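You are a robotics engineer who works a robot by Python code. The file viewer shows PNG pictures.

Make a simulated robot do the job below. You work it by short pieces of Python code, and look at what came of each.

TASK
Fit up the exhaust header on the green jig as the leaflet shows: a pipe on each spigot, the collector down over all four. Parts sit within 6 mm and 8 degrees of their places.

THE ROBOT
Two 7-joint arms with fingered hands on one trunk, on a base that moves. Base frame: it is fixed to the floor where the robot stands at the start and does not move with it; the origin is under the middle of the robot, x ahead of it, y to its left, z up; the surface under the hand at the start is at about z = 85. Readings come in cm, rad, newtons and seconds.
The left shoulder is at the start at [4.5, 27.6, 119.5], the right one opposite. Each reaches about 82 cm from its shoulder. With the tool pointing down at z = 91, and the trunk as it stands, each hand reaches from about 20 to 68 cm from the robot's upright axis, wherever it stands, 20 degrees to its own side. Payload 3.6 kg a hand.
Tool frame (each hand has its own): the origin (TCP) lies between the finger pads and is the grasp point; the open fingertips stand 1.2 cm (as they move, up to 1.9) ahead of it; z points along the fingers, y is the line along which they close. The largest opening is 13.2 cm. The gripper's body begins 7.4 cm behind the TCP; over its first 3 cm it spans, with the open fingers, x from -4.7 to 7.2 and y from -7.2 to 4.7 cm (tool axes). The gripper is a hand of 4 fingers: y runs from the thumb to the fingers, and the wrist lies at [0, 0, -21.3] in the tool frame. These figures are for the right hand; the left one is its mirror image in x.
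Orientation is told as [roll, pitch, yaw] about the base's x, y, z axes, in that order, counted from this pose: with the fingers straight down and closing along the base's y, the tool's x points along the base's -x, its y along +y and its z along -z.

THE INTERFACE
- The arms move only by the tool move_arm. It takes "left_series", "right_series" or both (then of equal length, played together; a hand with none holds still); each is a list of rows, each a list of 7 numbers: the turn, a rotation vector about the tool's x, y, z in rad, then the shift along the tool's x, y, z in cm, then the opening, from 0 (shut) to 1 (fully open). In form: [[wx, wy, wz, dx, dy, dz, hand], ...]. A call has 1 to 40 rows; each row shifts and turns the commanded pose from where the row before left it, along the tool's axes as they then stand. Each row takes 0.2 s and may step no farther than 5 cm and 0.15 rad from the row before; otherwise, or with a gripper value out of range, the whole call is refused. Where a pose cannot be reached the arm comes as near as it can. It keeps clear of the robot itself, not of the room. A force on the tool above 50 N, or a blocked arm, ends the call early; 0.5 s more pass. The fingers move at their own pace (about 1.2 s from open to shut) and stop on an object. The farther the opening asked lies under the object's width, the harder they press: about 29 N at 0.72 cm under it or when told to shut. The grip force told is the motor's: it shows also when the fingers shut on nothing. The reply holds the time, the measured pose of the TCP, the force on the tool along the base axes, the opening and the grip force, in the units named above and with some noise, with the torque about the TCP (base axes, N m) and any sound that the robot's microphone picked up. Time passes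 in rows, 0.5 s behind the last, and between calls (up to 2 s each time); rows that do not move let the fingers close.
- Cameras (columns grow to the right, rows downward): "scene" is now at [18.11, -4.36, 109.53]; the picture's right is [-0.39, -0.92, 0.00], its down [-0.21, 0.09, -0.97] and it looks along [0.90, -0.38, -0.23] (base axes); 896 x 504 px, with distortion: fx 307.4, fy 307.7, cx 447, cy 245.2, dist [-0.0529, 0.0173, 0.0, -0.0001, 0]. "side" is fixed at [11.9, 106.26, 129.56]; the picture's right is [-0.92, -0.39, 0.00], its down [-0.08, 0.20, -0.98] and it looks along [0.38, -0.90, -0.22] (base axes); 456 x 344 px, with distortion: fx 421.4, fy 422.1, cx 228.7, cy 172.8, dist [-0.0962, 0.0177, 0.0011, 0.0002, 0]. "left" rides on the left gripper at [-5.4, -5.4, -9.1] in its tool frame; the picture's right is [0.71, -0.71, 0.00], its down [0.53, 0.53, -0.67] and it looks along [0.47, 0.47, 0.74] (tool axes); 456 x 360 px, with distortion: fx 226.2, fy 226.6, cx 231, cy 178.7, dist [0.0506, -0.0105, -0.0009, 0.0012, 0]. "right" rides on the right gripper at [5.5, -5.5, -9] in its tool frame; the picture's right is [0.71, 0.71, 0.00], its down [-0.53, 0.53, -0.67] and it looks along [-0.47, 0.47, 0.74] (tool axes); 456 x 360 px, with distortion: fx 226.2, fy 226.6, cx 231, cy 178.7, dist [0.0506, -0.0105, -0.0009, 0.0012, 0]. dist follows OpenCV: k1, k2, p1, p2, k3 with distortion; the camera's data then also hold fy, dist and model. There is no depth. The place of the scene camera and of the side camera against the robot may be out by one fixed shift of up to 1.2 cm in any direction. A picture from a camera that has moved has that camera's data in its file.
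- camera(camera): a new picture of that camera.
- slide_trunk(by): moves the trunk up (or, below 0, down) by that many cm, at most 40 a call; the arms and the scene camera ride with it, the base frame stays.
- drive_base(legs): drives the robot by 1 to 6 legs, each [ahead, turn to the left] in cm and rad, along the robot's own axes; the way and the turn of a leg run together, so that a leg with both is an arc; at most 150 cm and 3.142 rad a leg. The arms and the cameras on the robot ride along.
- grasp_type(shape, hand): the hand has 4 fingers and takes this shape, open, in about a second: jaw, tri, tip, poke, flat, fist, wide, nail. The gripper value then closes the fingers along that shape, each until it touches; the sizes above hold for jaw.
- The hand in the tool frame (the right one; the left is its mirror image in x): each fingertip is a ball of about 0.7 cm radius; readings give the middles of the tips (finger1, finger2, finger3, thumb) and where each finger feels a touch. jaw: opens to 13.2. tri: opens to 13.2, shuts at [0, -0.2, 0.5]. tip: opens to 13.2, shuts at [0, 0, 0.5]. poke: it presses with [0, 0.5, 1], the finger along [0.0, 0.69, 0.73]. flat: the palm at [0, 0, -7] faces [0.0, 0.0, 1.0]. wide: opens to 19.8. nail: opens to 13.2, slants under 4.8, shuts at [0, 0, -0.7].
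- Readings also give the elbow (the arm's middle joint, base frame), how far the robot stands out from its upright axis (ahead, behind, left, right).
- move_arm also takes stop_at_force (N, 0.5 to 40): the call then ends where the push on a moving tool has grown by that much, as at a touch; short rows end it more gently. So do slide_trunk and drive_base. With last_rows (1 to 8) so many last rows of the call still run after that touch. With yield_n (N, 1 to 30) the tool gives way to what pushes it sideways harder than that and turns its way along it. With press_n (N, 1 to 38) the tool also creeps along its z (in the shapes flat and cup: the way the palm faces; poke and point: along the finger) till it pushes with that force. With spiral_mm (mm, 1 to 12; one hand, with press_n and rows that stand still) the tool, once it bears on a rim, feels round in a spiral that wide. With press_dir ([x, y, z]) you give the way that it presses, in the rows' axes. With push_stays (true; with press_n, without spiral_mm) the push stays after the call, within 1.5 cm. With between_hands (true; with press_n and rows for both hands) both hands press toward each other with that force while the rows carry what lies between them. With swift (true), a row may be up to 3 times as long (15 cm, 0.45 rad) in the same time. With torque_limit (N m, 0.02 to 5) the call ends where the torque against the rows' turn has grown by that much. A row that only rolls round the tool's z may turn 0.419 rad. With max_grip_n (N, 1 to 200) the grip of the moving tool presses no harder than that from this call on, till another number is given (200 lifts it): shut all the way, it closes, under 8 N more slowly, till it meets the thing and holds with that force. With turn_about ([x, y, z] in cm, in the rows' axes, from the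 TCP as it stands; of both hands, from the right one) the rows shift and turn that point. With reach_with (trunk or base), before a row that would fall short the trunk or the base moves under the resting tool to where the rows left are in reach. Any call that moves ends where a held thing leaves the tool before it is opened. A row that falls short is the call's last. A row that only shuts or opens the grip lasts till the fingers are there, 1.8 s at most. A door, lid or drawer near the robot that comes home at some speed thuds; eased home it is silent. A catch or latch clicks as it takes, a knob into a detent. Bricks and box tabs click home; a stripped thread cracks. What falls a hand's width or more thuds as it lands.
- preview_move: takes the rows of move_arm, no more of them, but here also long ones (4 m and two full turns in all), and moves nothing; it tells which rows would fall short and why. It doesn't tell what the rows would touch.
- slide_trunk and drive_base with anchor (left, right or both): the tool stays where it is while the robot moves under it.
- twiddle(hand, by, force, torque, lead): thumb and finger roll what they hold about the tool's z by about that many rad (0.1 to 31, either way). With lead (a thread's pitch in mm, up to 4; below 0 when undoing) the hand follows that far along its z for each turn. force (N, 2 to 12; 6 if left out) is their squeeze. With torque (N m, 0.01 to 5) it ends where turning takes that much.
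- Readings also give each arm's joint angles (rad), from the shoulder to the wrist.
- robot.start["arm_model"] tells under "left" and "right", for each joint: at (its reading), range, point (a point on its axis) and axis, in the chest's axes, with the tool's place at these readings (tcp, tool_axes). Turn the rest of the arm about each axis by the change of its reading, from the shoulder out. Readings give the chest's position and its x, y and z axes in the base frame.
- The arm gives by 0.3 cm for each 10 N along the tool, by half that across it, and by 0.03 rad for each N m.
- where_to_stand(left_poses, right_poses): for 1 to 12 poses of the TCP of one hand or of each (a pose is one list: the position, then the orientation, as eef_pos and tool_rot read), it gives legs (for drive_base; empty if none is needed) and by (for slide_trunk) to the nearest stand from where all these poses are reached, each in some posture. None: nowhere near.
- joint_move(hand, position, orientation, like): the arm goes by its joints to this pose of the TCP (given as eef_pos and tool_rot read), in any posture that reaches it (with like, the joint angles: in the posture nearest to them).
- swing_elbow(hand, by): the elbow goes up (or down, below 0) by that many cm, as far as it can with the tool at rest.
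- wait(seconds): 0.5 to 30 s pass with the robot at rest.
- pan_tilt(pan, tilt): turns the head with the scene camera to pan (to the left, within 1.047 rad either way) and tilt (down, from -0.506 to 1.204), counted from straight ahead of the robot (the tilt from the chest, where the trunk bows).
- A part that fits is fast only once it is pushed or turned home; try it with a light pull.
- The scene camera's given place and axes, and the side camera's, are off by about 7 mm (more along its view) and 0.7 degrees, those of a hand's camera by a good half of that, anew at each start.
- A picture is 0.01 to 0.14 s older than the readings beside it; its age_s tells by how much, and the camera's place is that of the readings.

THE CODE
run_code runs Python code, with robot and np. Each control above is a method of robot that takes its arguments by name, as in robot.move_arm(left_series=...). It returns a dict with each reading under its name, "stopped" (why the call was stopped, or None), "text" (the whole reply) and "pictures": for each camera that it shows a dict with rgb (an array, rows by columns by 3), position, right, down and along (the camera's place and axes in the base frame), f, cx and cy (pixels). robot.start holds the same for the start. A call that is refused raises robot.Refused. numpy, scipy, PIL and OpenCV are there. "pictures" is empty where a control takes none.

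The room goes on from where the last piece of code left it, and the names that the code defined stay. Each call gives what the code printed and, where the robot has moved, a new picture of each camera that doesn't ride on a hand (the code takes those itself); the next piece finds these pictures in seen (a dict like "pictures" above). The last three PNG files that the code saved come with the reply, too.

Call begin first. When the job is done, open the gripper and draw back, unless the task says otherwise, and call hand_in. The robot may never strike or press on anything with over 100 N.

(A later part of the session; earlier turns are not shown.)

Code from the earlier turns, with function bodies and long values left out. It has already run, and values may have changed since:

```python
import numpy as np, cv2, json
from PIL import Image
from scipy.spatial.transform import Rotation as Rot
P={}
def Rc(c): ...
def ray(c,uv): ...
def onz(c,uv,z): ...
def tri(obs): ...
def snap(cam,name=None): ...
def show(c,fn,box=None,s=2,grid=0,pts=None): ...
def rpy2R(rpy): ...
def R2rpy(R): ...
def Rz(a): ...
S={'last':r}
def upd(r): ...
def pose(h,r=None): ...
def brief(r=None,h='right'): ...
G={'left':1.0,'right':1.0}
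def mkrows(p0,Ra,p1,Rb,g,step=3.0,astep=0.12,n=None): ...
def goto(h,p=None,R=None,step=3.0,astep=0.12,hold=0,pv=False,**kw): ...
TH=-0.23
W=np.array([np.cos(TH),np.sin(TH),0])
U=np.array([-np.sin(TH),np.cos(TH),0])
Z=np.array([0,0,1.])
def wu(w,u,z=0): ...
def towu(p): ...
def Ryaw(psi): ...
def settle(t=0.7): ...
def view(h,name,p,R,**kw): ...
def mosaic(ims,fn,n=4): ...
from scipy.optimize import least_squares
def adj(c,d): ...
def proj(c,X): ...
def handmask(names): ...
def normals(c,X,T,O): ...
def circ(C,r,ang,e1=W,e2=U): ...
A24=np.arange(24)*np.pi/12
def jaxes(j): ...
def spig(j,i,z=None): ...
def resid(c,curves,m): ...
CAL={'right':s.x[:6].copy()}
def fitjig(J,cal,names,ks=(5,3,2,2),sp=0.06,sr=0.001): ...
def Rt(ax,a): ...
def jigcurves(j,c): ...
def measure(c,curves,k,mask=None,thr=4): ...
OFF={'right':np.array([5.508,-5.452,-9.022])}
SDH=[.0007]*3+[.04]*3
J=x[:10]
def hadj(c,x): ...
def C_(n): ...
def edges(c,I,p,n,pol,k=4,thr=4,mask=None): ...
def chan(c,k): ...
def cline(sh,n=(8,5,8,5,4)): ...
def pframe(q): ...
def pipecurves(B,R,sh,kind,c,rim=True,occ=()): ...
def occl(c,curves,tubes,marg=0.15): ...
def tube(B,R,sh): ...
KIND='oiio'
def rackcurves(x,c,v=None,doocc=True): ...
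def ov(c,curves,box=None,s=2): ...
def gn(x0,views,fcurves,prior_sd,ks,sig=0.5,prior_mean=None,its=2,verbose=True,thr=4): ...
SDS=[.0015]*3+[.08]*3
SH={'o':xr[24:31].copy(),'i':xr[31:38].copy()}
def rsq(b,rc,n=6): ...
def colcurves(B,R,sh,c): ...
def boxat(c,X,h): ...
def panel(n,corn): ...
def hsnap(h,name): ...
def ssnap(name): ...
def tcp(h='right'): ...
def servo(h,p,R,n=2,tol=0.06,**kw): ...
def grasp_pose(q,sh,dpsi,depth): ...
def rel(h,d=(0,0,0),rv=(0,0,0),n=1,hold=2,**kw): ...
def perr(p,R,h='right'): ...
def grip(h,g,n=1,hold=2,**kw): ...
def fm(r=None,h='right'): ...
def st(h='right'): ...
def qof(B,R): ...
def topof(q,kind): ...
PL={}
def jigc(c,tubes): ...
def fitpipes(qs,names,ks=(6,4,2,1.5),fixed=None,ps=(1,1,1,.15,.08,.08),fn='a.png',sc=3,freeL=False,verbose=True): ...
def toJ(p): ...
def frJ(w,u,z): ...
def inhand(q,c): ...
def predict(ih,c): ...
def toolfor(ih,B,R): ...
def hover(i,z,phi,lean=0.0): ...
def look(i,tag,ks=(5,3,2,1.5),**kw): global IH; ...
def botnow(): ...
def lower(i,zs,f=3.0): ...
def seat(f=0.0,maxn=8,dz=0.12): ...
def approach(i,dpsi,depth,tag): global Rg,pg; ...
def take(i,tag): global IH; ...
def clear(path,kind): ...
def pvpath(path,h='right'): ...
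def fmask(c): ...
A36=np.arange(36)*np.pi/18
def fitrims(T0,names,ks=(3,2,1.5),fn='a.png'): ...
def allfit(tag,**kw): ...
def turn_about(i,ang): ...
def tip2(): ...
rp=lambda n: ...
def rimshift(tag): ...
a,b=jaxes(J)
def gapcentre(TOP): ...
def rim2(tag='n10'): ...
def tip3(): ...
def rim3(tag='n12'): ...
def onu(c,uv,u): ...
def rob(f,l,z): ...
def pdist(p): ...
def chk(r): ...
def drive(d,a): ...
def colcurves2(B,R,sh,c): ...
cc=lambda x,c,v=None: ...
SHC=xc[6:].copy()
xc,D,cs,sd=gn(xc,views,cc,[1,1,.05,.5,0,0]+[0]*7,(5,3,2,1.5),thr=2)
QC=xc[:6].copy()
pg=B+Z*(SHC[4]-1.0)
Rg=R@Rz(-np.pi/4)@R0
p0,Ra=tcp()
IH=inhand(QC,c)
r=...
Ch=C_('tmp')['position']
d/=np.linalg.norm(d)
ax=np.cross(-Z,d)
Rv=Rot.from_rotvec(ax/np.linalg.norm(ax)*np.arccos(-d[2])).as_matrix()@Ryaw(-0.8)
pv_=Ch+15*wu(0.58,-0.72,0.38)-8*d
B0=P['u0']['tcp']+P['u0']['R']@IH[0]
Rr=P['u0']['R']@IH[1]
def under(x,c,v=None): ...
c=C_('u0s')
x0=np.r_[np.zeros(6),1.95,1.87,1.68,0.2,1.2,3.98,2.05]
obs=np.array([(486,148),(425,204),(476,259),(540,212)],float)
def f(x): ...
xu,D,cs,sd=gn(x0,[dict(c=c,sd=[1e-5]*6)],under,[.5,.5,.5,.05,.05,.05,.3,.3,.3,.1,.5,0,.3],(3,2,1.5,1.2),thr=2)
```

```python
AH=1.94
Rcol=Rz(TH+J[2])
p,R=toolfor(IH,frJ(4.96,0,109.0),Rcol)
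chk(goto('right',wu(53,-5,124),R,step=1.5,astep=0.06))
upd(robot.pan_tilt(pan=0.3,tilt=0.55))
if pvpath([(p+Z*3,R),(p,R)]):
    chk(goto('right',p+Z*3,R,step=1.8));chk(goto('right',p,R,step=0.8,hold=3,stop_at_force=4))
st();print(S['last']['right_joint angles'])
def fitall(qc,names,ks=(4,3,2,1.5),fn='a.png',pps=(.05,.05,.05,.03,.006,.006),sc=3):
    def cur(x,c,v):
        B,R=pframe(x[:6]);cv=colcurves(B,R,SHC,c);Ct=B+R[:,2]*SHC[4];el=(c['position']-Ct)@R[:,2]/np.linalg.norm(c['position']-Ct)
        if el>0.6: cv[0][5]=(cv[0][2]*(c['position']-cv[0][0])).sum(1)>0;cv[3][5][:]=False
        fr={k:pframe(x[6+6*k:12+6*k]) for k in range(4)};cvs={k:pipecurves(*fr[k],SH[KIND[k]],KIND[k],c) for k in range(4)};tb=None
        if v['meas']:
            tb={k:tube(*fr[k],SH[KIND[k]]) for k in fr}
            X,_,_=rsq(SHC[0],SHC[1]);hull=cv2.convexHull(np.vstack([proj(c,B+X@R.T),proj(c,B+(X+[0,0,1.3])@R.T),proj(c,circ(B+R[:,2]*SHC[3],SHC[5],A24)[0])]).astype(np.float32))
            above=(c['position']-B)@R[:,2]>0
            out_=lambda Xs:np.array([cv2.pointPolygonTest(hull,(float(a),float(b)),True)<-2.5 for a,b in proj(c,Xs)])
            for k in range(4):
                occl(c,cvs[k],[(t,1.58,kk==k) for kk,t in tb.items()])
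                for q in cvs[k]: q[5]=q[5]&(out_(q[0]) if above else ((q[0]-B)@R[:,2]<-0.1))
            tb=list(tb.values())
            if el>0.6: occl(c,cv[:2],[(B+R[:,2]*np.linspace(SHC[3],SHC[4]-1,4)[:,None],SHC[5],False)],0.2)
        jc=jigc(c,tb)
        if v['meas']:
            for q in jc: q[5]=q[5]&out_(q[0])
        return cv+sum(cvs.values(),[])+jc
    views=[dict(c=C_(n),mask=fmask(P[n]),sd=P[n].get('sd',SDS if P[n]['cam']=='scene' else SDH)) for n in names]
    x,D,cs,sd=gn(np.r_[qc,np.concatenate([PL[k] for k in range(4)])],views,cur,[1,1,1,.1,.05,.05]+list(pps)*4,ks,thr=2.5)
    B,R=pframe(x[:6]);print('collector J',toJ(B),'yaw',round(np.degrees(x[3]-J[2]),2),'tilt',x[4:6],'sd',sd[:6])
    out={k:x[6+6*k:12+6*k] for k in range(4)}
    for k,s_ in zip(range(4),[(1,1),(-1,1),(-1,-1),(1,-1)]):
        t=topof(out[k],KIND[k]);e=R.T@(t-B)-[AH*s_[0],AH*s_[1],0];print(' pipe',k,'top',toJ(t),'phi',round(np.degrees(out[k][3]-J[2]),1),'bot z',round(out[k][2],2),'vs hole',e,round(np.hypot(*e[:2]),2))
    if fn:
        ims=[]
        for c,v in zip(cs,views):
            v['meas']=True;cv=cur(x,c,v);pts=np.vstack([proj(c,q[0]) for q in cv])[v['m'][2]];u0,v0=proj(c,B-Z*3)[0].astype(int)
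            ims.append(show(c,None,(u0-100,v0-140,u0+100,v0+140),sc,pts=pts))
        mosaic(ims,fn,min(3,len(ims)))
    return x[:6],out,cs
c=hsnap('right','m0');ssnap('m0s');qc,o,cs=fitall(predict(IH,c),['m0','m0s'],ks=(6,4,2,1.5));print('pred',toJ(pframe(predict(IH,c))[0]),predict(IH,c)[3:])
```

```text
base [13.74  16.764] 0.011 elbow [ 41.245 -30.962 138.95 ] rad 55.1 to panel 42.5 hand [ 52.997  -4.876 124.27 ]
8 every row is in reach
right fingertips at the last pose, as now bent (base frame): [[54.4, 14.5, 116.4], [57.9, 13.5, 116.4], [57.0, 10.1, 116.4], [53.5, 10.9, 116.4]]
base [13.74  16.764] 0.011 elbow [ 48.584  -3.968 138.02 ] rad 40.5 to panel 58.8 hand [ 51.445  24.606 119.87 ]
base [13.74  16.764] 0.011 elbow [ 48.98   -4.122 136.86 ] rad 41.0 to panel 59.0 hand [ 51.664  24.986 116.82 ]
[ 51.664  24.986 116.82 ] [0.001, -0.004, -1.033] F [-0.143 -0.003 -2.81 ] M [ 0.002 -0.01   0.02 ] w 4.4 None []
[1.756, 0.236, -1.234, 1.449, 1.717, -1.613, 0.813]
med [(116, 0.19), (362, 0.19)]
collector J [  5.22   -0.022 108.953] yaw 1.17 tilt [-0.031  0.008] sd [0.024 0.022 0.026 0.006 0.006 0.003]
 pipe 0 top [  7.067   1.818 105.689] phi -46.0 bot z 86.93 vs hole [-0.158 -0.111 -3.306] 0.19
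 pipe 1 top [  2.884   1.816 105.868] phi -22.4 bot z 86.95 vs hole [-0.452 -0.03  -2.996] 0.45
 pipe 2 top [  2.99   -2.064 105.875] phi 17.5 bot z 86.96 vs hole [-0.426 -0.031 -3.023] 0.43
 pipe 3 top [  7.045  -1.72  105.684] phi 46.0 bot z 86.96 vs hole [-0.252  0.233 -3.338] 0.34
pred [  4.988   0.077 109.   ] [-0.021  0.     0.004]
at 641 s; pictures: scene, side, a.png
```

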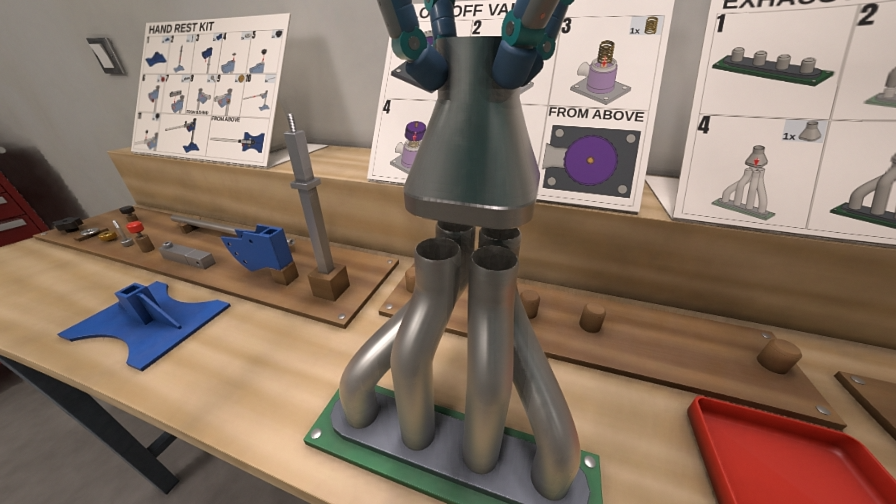

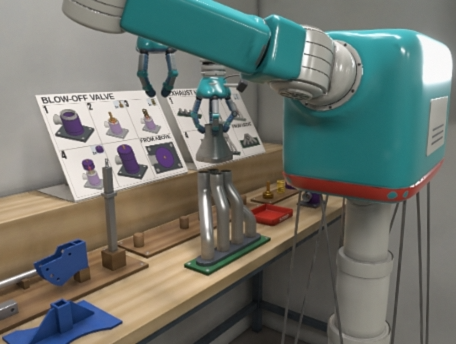

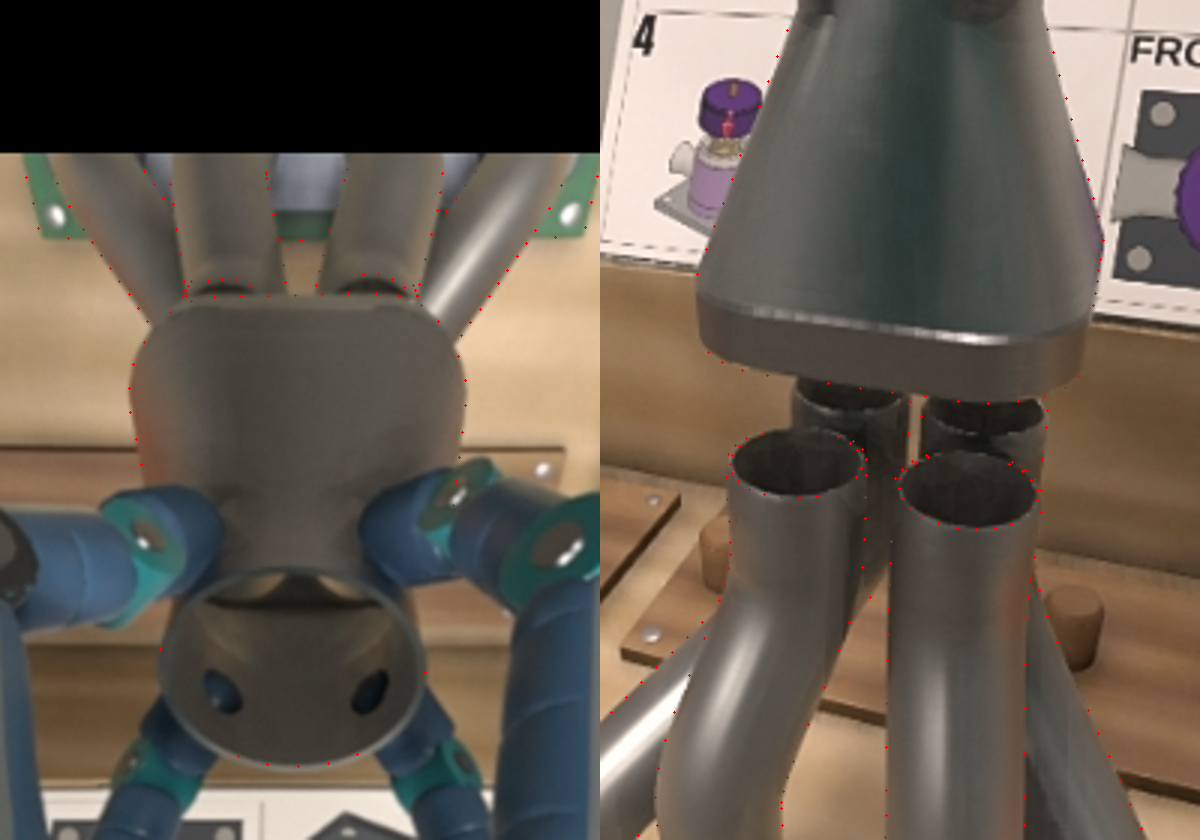

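```python
PL.update(o)
print(towu(pose('left')[0]))
RL=Rt(W,-np.radians(70))@Ryaw(np.radians(135));pL=wu(51.5,39,105)
print('cam',towu(pL+RL@[-5.4,-5.4,-9.1]),'wrist',towu(pL-RL[:,2]*21.3))
pathL=[(wu(48,55,124),Ryaw(np.radians(135))),(wu(48,48,113),RL),(pL,RL)]
pvpath(pathL,'left')
```

```text
[ 49.754  45.296 126.75 ]
cam [ 51.5    50.163 100.936] wrist [ 51.5    59.015 112.285]
29 every row is in reach
left fingertips at the last pose, as now bent (base frame): [[57.7, 26.5, 103.8], [57.5, 25.7, 106.1], [59.9, 25.1, 106.1], [60.1, 25.9, 103.8]]
at 641 s; pictures: scene, side
```

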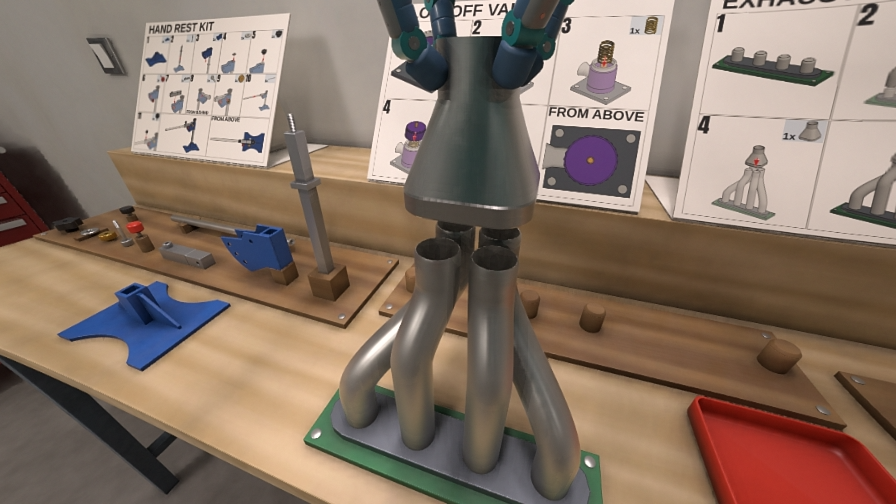

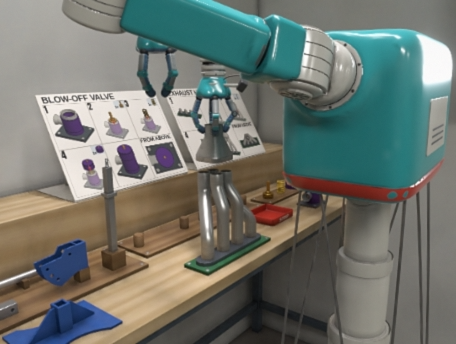

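```python
X,e=tri([(C_('h3'),(122,82)),(C_('front0'),(305,84)),(C_('m0s'),(291,115))]);post=towu(X);print('post top',post,np.abs(e).max())
X,e=tri([(C_('h3'),(233,288)),(C_('front0'),(335,218)),(C_('m0s'),(326,274))]);print('post foot',towu(X),np.abs(e).max())
def chkL(r):
    print('L hand',towu(r['left_eef_pos']),'elbow',towu(r['left_elbow']),r['left_joint angles'],'R hand',towu(r['right_eef_pos']))
    if r['stopped'] or 'leant' in r['text']: raise RuntimeError(str(r['stopped']))
    return r
if post[0]>62:
    rel('right',Z*2,n=2,hold=0)
    chkL(goto('left',*pathL[0],step=2))
    chkL(goto('left',*pathL[1],step=2,astep=0.1))
upd(robot.pan_tilt(pan=0.7,tilt=0.4));
```

```text
post top [ 63.472  49.05  111.678] 1.1
post foot [62.874 48.938 90.035] 4.1
L hand [ 47.838  55.015 124.06 ] elbow [ 25.567  73.278 141.43 ] [1.587, 1.709, -1.213, 2.122, -1.143, 1.672, 1.571] R hand [ 51.595  24.888 118.82 ]
L hand [ 48.152  47.971 113.18 ] elbow [ 24.326  75.247 135.57 ] [1.049, 1.723, -1.531, 1.927, -0.059, 1.049, 0.326] R hand [ 51.605  24.89  118.82 ]
at 651 s; pictures: scene, side
```

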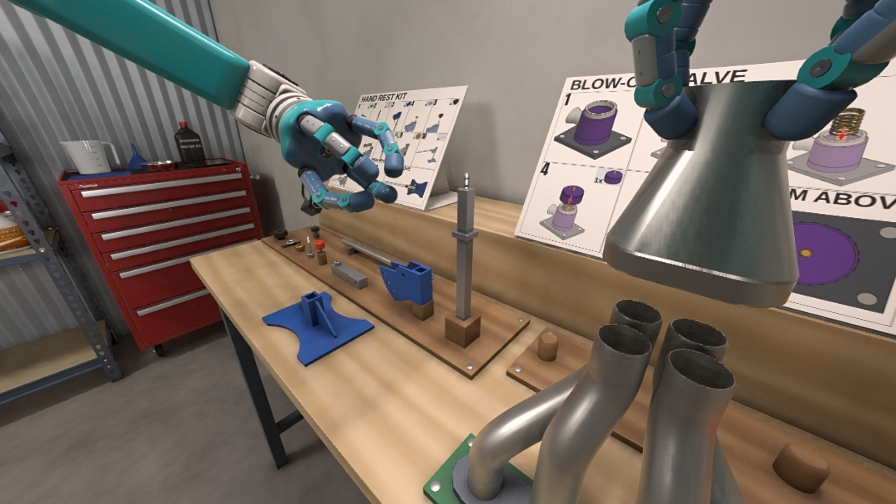

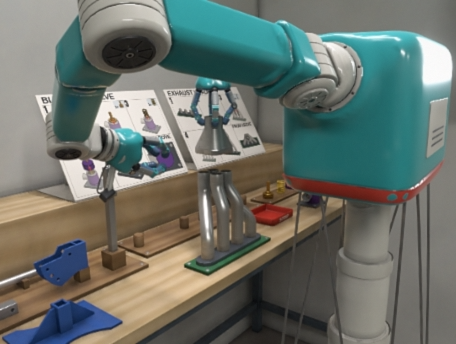

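```python
chkL(goto('left',wu(51,39,105.5),RL,step=1,hold=1,stop_at_force=4))
grip('left',0.8,n=3,hold=3)
IH=inhand(qc,P['m0'])
p,R=toolfor(IH,frJ(4.99,0,107.4),Rcol);p0,Ra=tcp()
upd(robot.pan_tilt(pan=0.35,tilt=0.62))
chk(upd(robot.move_arm(right_series=mkrows(p0,Ra,p,R,G['right'],0.5,0.02)+[[0]*6+[G['right']]]*4,stop_at_force=3)))
c=hsnap('right','m1');ssnap('m1s');cl=hsnap('left','m1l');CAL['left']=np.zeros(6)
qc=predict(IH,c)
def allcv(c,qc): return colcurves(*pframe(qc),SHC,c)+sum([pipecurves(*pframe(PL[k]),SH[KIND[k]],KIND[k],c) for k in range(4)],[])+jigc(c,None)
Image.fromarray(ov(C_('m1l'),allcv(C_('m1l'),qc),(80,0,380,260),4)).save('a.png')
```

```text
L hand [ 50.861  39.208 105.42 ] elbow [ 31.607  72.751 129.37 ] [0.99, 1.405, -1.532, 1.892, -0.096, 0.771, 0.298] R hand [ 51.602  24.9   118.82 ]
base [13.74  16.764] 0.011 elbow [ 49.064  -4.133 135.56 ] rad 41.0 to panel 59.1 hand [ 51.708  24.801 115.15 ]
at 664 s; pictures: scene, side, a.png
```

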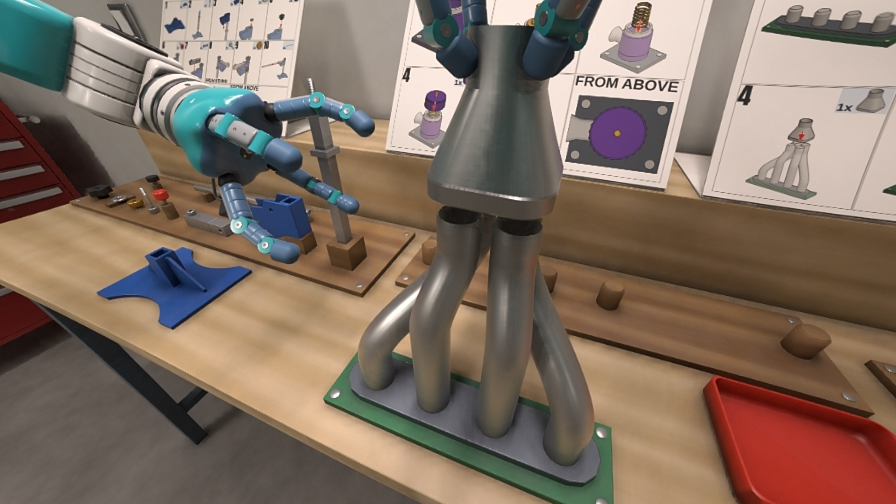

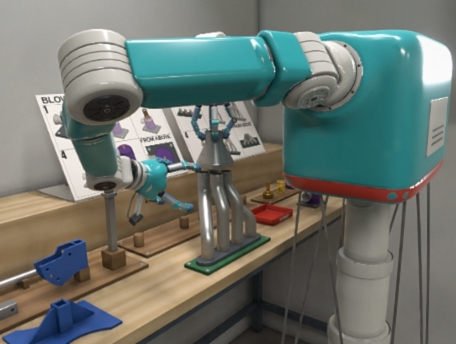

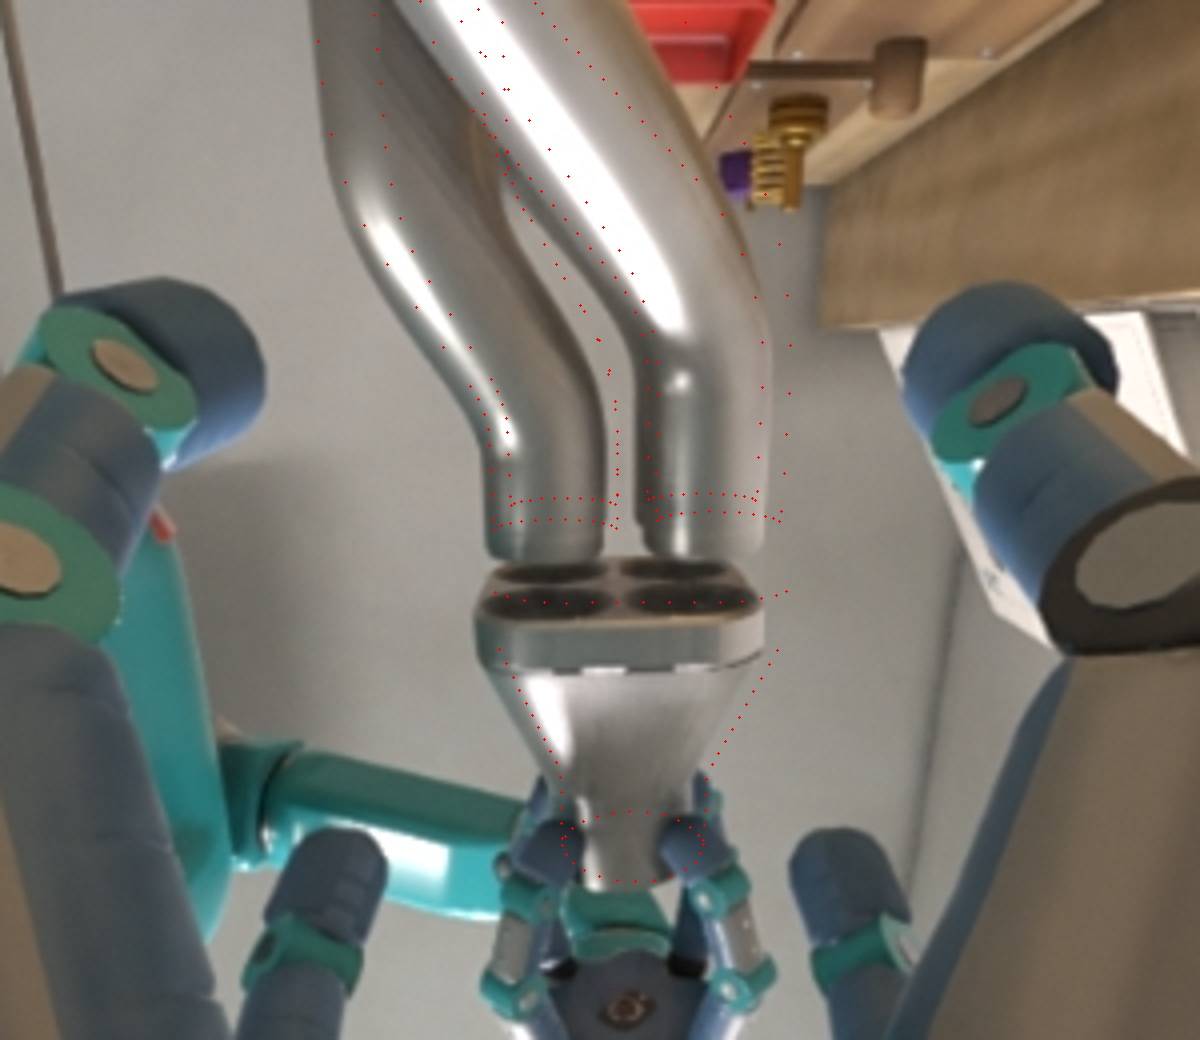

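```python
_cc0=colcurves
def colcurves(B,R,sh,c):
    out=_cc0(B,R,sh,c);cp=c['position']
    if (cp-B)@R[:,2]<0:
        near=out[3][5].copy();out[2][5]=near;out[3][5]=near&False;out[1][5]=out[1][5]&False
        out[0][5]=(out[0][2]*(cp-out[0][0])).sum(1)/np.linalg.norm(cp-B)>-0.2
    return out
def pipesonly(x,c,v):
    cvs={k:pipecurves(*pframe(PL[k]),SH[KIND[k]],KIND[k],c) for k in range(4)}
    for k in range(4):
        Ct=topof(PL[k],KIND[k]);q=cvs[k][3];q[5]=(q[2]*(c['position']-q[0])).sum(1)>0
    if v['meas']:
        tb={k:tube(*pframe(PL[k]),SH[KIND[k]]) for k in range(4)}
        for k in range(4): occl(c,cvs[k],[(t,1.58,kk==k) for kk,t in tb.items()])
    return sum(cvs.values(),[])
x,D,cs,sd=gn([0,0,0,.5,-.66,0],[dict(c=P['m1l'],cal=slice(0,6),sd=[1e-5]*6,mask=fmask(P['m1l']))],pipesonly,[.01]*3+[.7]*3,(5,3,2,1.5),prior_mean=np.zeros(6),thr=4);print(x,sd);CAL['left']=x
P['m1l']['sd']=[.003]*3+[.15]*3
_pc0=pipecurves
def pipecurves(B,R,sh,kind,c,rim=True,occ=()):
    out=_pc0(B,R,sh,kind,c,rim)
    if c['position'][2]<B[2]+sh[1]-1: q=out[3];q[5]=(q[2]*(c['position']-q[0])).sum(1)>0
    return out
qc,o,cs=fitall(qc,['m1','m1s','m1l'],ks=(4,3,2,1.5))
qc2,_,_=fitall(qc,['m1s','m1l'],ks=(2,1.5),fn=None)
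```

```text
med [(105, 0.23)]
[ 0.008 -0.006  0.002  0.161 -0.58  -0.851] [0.005 0.004 0.002 0.1   0.12  0.068]
med [(105, 0.24), (322, 0.18), (159, 0.36)]
collector J [  5.024  -0.005 107.298] yaw 1.05 tilt [-0.011 -0.   ] sd [0.022 0.02  0.022 0.006 0.004 0.002]
 pipe 0 top [  7.119   1.811 105.68 ] phi -45.5 bot z 86.94 vs hole [ 0.17  -0.163 -1.641] 0.24
 pipe 1 top [  2.933   1.805 105.843] phi -22.5 bot z 86.93 vs hole [-0.133 -0.093 -1.434] 0.16
 pipe 2 top [  2.989  -2.073 105.87 ] phi 17.7 bot z 86.95 vs hole [-0.148 -0.091 -1.405] 0.17
 pipe 3 top [  7.067  -1.726 105.68 ] phi 46.0 bot z 86.96 vs hole [ 0.053  0.182 -1.639] 0.19
med [(333, 0.18), (160, 0.35)]
collector J [  5.032  -0.023 107.295] yaw 1.57 tilt [-0.007  0.006] sd [0.034 0.032 0.024 0.008 0.004 0.004]
 pipe 0 top [  7.126   1.805 105.669] phi -45.7 bot z 86.93 vs hole [ 0.192 -0.159 -1.629] 0.25
 pipe 1 top [  2.948   1.793 105.841] phi -22.6 bot z 86.93 vs hole [-0.103 -0.059 -1.429] 0.12
 pipe 2 top [  3.004  -2.083 105.896] phi 17.8 bot z 86.98 vs hole [-0.153 -0.054 -1.397] 0.16
 pipe 3 top [  7.076  -1.735 105.677] phi 46.0 bot z 86.95 vs hole [ 0.045  0.183 -1.642] 0.19
at 664 s; pictures: a.png
```

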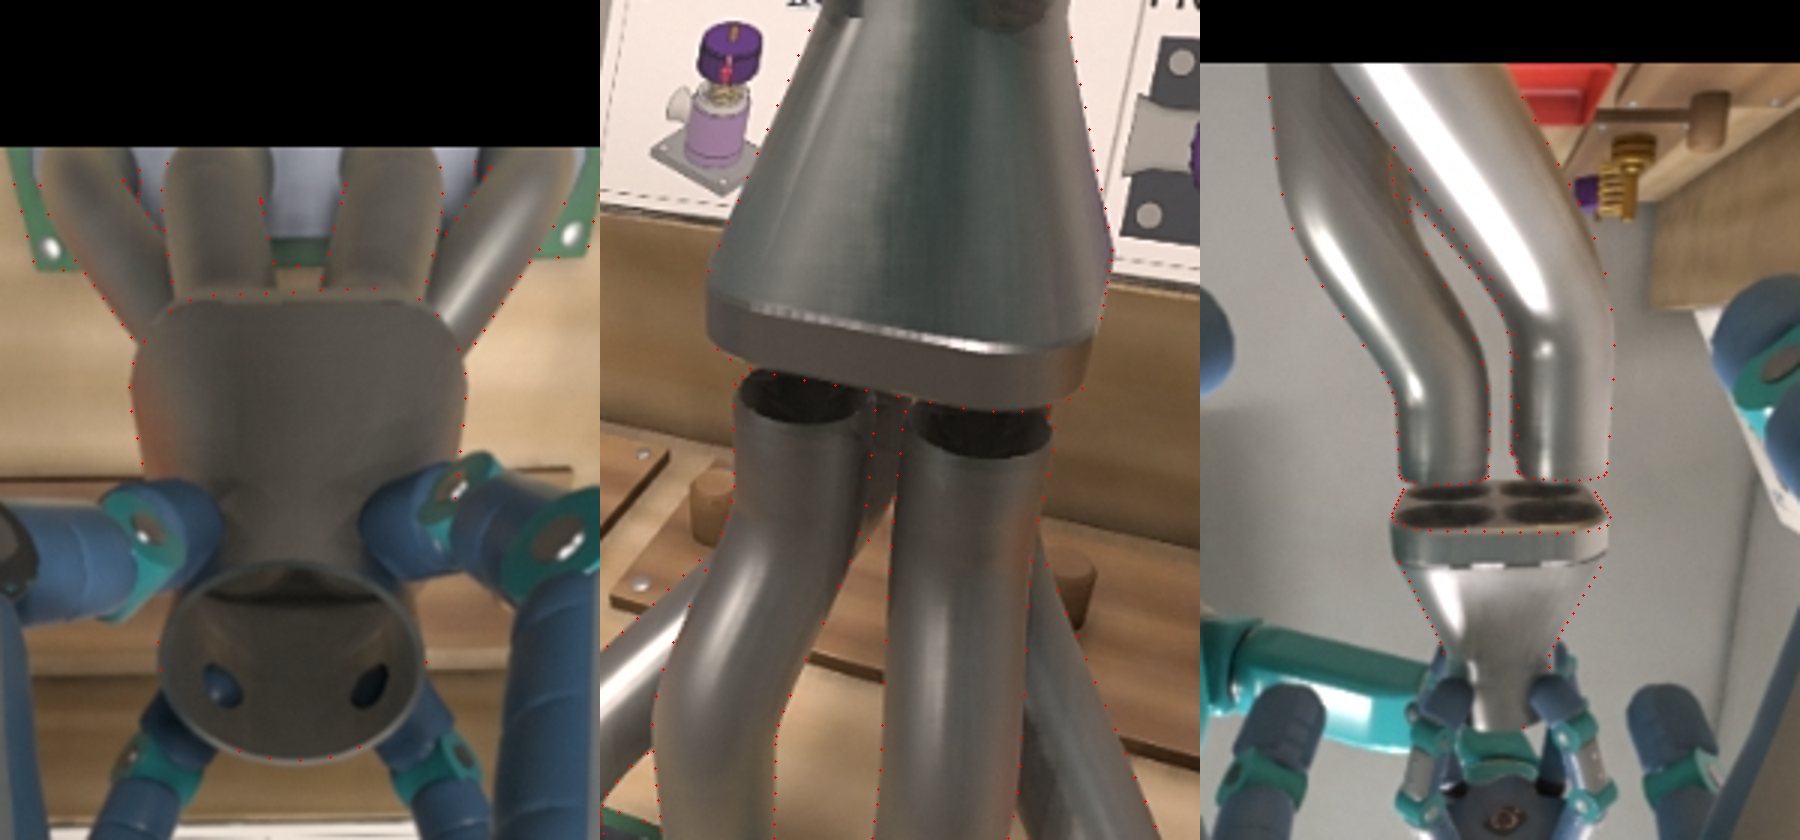

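```python
IH=inhand(qc,P['m1'])
p,R=toolfor(IH,frJ(5.02,0,106.5),Rcol);p0,Ra=tcp()
chk(upd(robot.move_arm(right_series=mkrows(p0,Ra,p,R,G['right'],0.25,0.01)+[[0]*6+[G['right']]]*4,stop_at_force=2.5)))
c=hsnap('right','m2');ssnap('m2s');hsnap('left','m2l')['sd']=[.003]*3+[.15]*3
qc,o,cs=fitall(predict(IH,c),['m2','m2s','m2l'],ks=(3,2,1.5),fn=None);IH=inhand(qc,c)
ims=[]
def cstep(dz,xy=None,f=3):
    b_=toJ(botnow());d=np.r_[(np.array(xy)-b_[:2])*0.7 if xy is not None else (0,0),-dz]
    r=rel('right',d[0]*a+d[1]*b+d[2]*Z,n=2,hold=5,stop_at_force=f);print('bot',toJ(botnow()),end=' ');st()
    ims.append(show(hsnap('left','tmpl'),None,(180,105,290,185),4));return r
for k in range(8):
    r=cstep(0.22,(5.02,0) if k<3 else None)
    if r['stopped'] or fm()[2]>-0.5: break
mosaic(ims,'a.png',4)
```

```text
base [13.74  16.764] 0.011 elbow [ 48.988  -3.894 135.29 ] rad 40.9 to panel 59.1 hand [ 51.661  24.78  114.32 ]
med [(108, 0.17), (296, 0.16), (161, 0.35)]
collector J [  4.852  -0.123 106.391] yaw -1.33 tilt [0.023 0.004] sd [0.021 0.02  0.021 0.006 0.003 0.002]
 pipe 0 top [  7.057   1.795 105.725] phi -45.6 bot z 86.96 vs hole [ 0.234  0.032 -0.608] 0.24
 pipe 1 top [  2.917   1.798 105.864] phi -22.6 bot z 86.95 vs hole [-0.028 -0.062 -0.562] 0.07
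 pipe 2 top [  3.015  -2.055 105.889] phi 17.7 bot z 86.98 vs hole [ 0.16  -0.032 -0.552] 0.16
 pipe 3 top [  7.031  -1.717 105.703] phi 45.9 bot z 86.97 vs hole [ 0.29   0.4   -0.645] 0.49
bot [  4.846   0.005 106.271] [ 51.652  24.819 114.27 ] [-0.032, 0.03, -1.074] F [ 0.158 -0.107 -3.05 ] M [ 0.005 -0.019 -0.02 ] w 4.39 None []
bot [  4.958  -0.07  106.021] [ 51.837  24.862 114.   ] [-0.032, 0.03, -1.074] F [ 0.03  -0.127 -3.02 ] M [ 0.    0.   -0.02] w 4.39 None []
bot [  5.019   0.073 105.804] [ 51.784  24.912 113.78 ] [-0.032, 0.027, -1.072] F [ 0.37   0.436 -0.38 ] M [-0.027 -0.017  0.02 ] w 4.41 None []
at 672 s; pictures: scene, side, a.png
```

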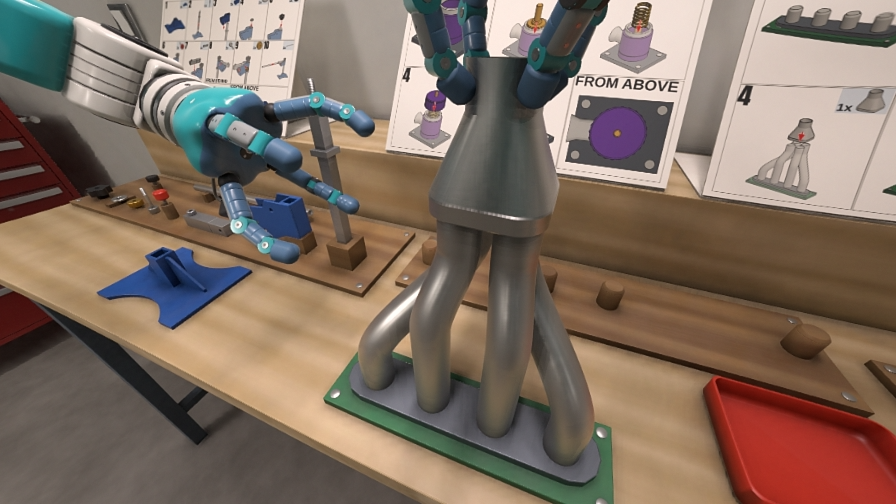

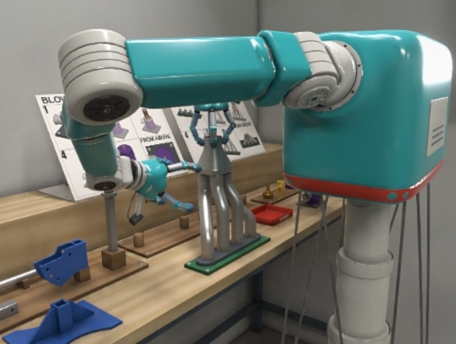

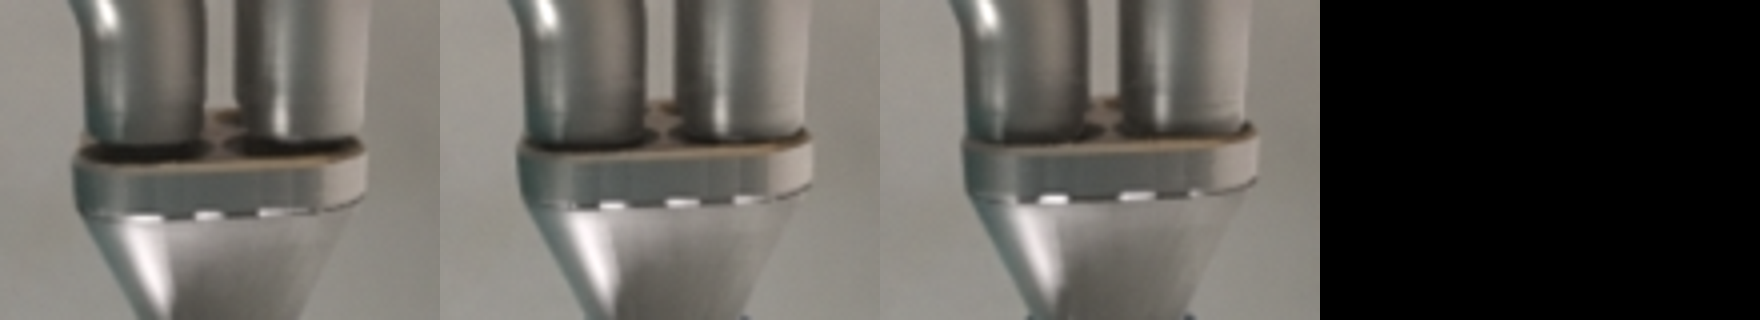

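```python
for n in ['m0','m1','m2']: print(n,R2rpy(P[n]['R']))
def meas(tag,**kw):
    global IH
    c=hsnap('right',tag);ssnap(tag+'s');hsnap('left',tag+'l')['sd']=[.003]*3+[.15]*3
    qc,o,cs=fitall(predict(IH,c),[tag,tag+'s',tag+'l'],ks=(3,2,1.5),**kw);IH=inhand(qc,c);return qc,o
qc,o=meas('m3')
show(P['m3l'],'b.png',(180,95,290,185),10);
```

```text
m0 [ 0.001 -0.004 -1.033]
m1 [-0.02   0.023 -1.055]
m2 [-0.032  0.03  -1.074]
med [(106, 0.17), (290, 0.15), (122, 0.36)]
collector J [  5.082   0.012 105.791] yaw -2.19 tilt [0.024 0.009] sd [0.022 0.019 0.022 0.006 0.003 0.002]
 pipe 0 top [  7.054   1.77  105.712] phi -45.7 bot z 86.96 vs hole [-0.036 -0.107 -0.014] 0.11
 pipe 1 top [  2.949   1.814 105.835] phi -22.7 bot z 86.93 vs hole [-0.261 -0.22   0.01 ] 0.34
 pipe 2 top [  3.074  -2.11  105.871] phi 17.5 bot z 86.96 vs hole [ 0.013 -0.258  0.011] 0.26
 pipe 3 top [  7.115  -1.73  105.686] phi 45.7 bot z 86.98 vs hole [ 0.16   0.278 -0.072] 0.32
at 672 s; pictures: a.png, b.png
```

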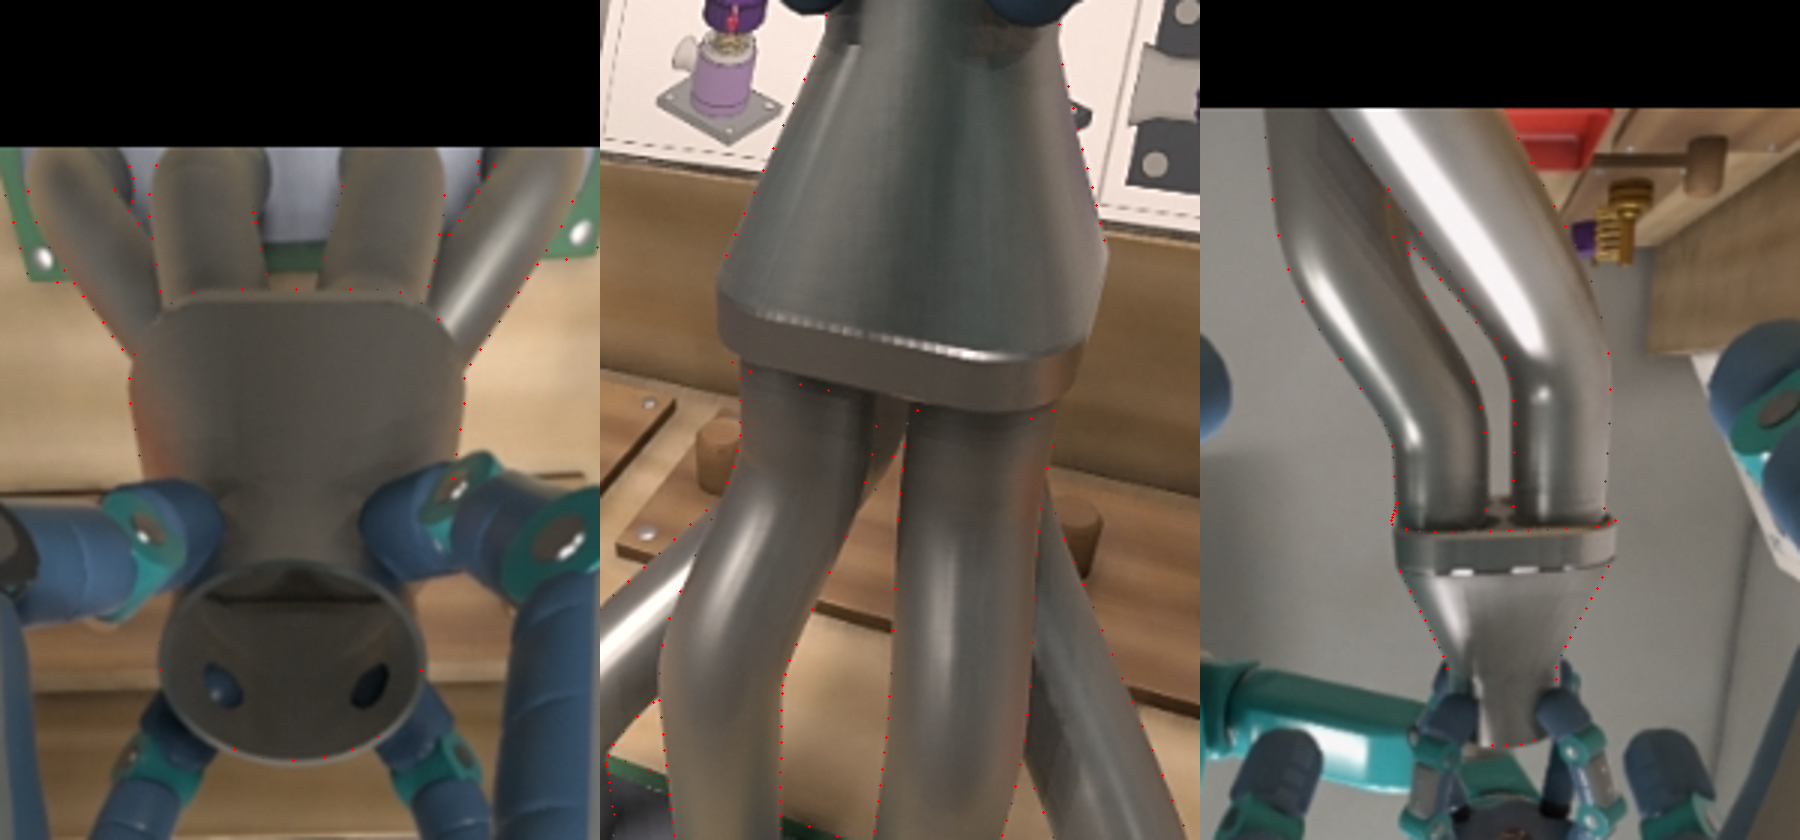

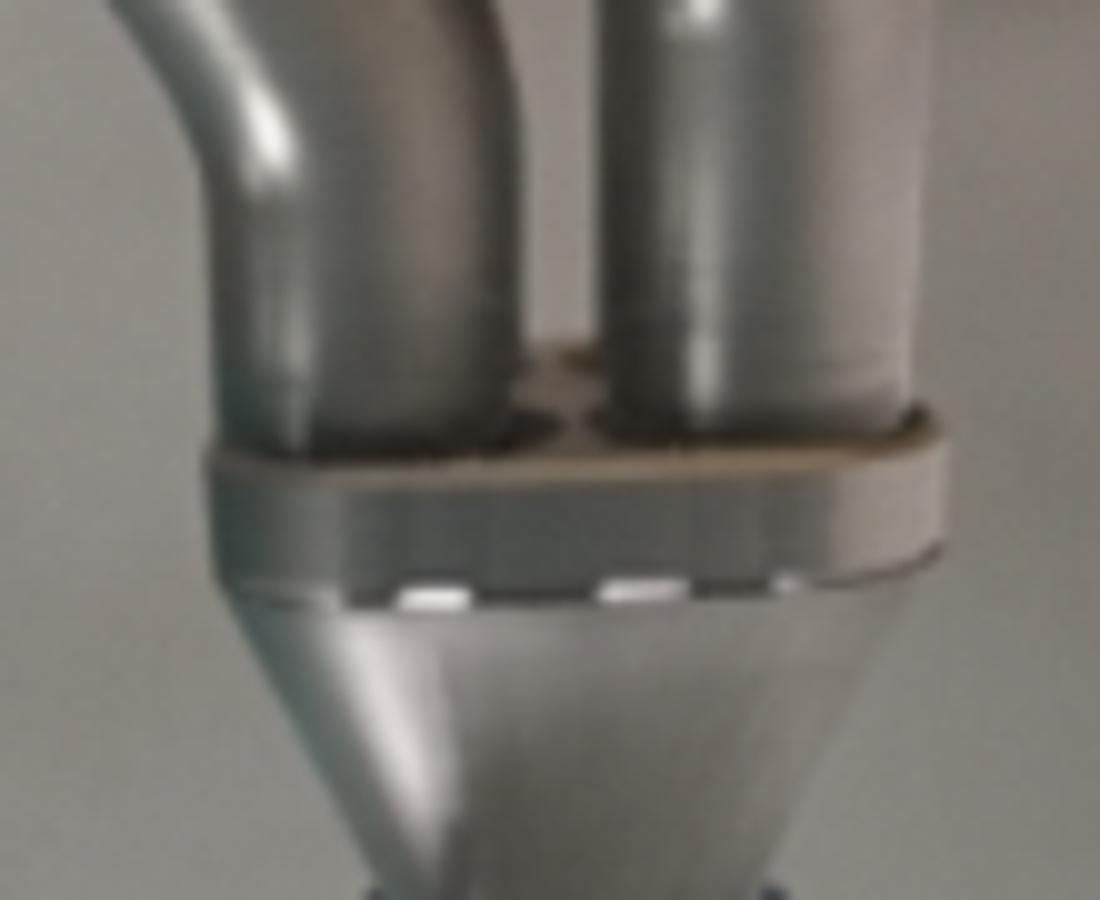

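```python
rel('right',Z*0.45,n=2,hold=2)
def turn_pt(rv,d=(0,0,0),n=4):
    p0,Ra=tcp();B=p0+Ra@IH[0];Rr_=Rot.from_rotvec(rv).as_matrix();p1=B+Rr_@(p0-B)+np.array(d)
    return chk(upd(robot.move_arm(right_series=mkrows(p0,Ra,p1,Rr_@Ra,G['right'],n=n)+[[0]*6+[G['right']]]*4,stop_at_force=3)))
bj=toJ(botnow());turn_pt(Z*0.055-U*0.015+W*0.007,(5.0-bj[0])*a+(-0.04-bj[1])*b);st()
qc,o=meas('m4',fn=None);qc,o=meas('m5')
```

```text
base [13.74  16.764] 0.011 elbow [ 49.01   -4.208 134.64 ] rad 41.0 to panel 59.0 hand [ 51.718  24.711 114.09 ]
[ 51.718  24.711 114.09 ] [-0.013, 0.028, -1.022] F [-0.106  0.057 -3.32 ] M [-0.014  0.017  0.01 ] w 4.41 None []
med [(104, 0.13), (302, 0.16), (161, 0.31)]
collector J [  4.968  -0.023 106.058] yaw 0.56 tilt [ 0.011 -0.007] sd [0.021 0.019 0.021 0.005 0.003 0.002]
 pipe 0 top [  7.057   1.755 105.716] phi -45.7 bot z 86.97 vs hole [ 0.17  -0.186 -0.33 ] 0.25
 pipe 1 top [  2.95    1.766 105.844] phi -22.7 bot z 86.94 vs hole [-0.058 -0.133 -0.249] 0.15
 pipe 2 top [  3.008  -2.106 105.875] phi 17.6 bot z 86.96 vs hole [-0.038 -0.126 -0.191] 0.13
 pipe 3 top [  7.069  -1.771 105.704] phi 45.7 bot z 86.97 vs hole [ 0.147  0.168 -0.319] 0.22
med [(104, 0.16), (303, 0.16), (159, 0.3)]
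collector J [  4.949  -0.022 106.053] yaw 0.69 tilt [ 0.012 -0.007] sd [0.021 0.019 0.021 0.005 0.003 0.002]
 pipe 0 top [  7.06   1.75 105.72] phi -45.7 bot z 86.97 vs hole [ 0.196 -0.196 -0.32 ] 0.28
 pipe 1 top [  2.949   1.768 105.847] phi -22.8 bot z 86.94 vs hole [-0.035 -0.128 -0.242] 0.13
 pipe 2 top [  3.025  -2.097 105.875] phi 17.6 bot z 86.96 vs hole [-0.007 -0.113 -0.186] 0.11
 pipe 3 top [  7.072  -1.758 105.702] phi 45.7 bot z 86.98 vs hole [ 0.166  0.176 -0.312] 0.24
at 675 s; pictures: scene, side, a.png
```

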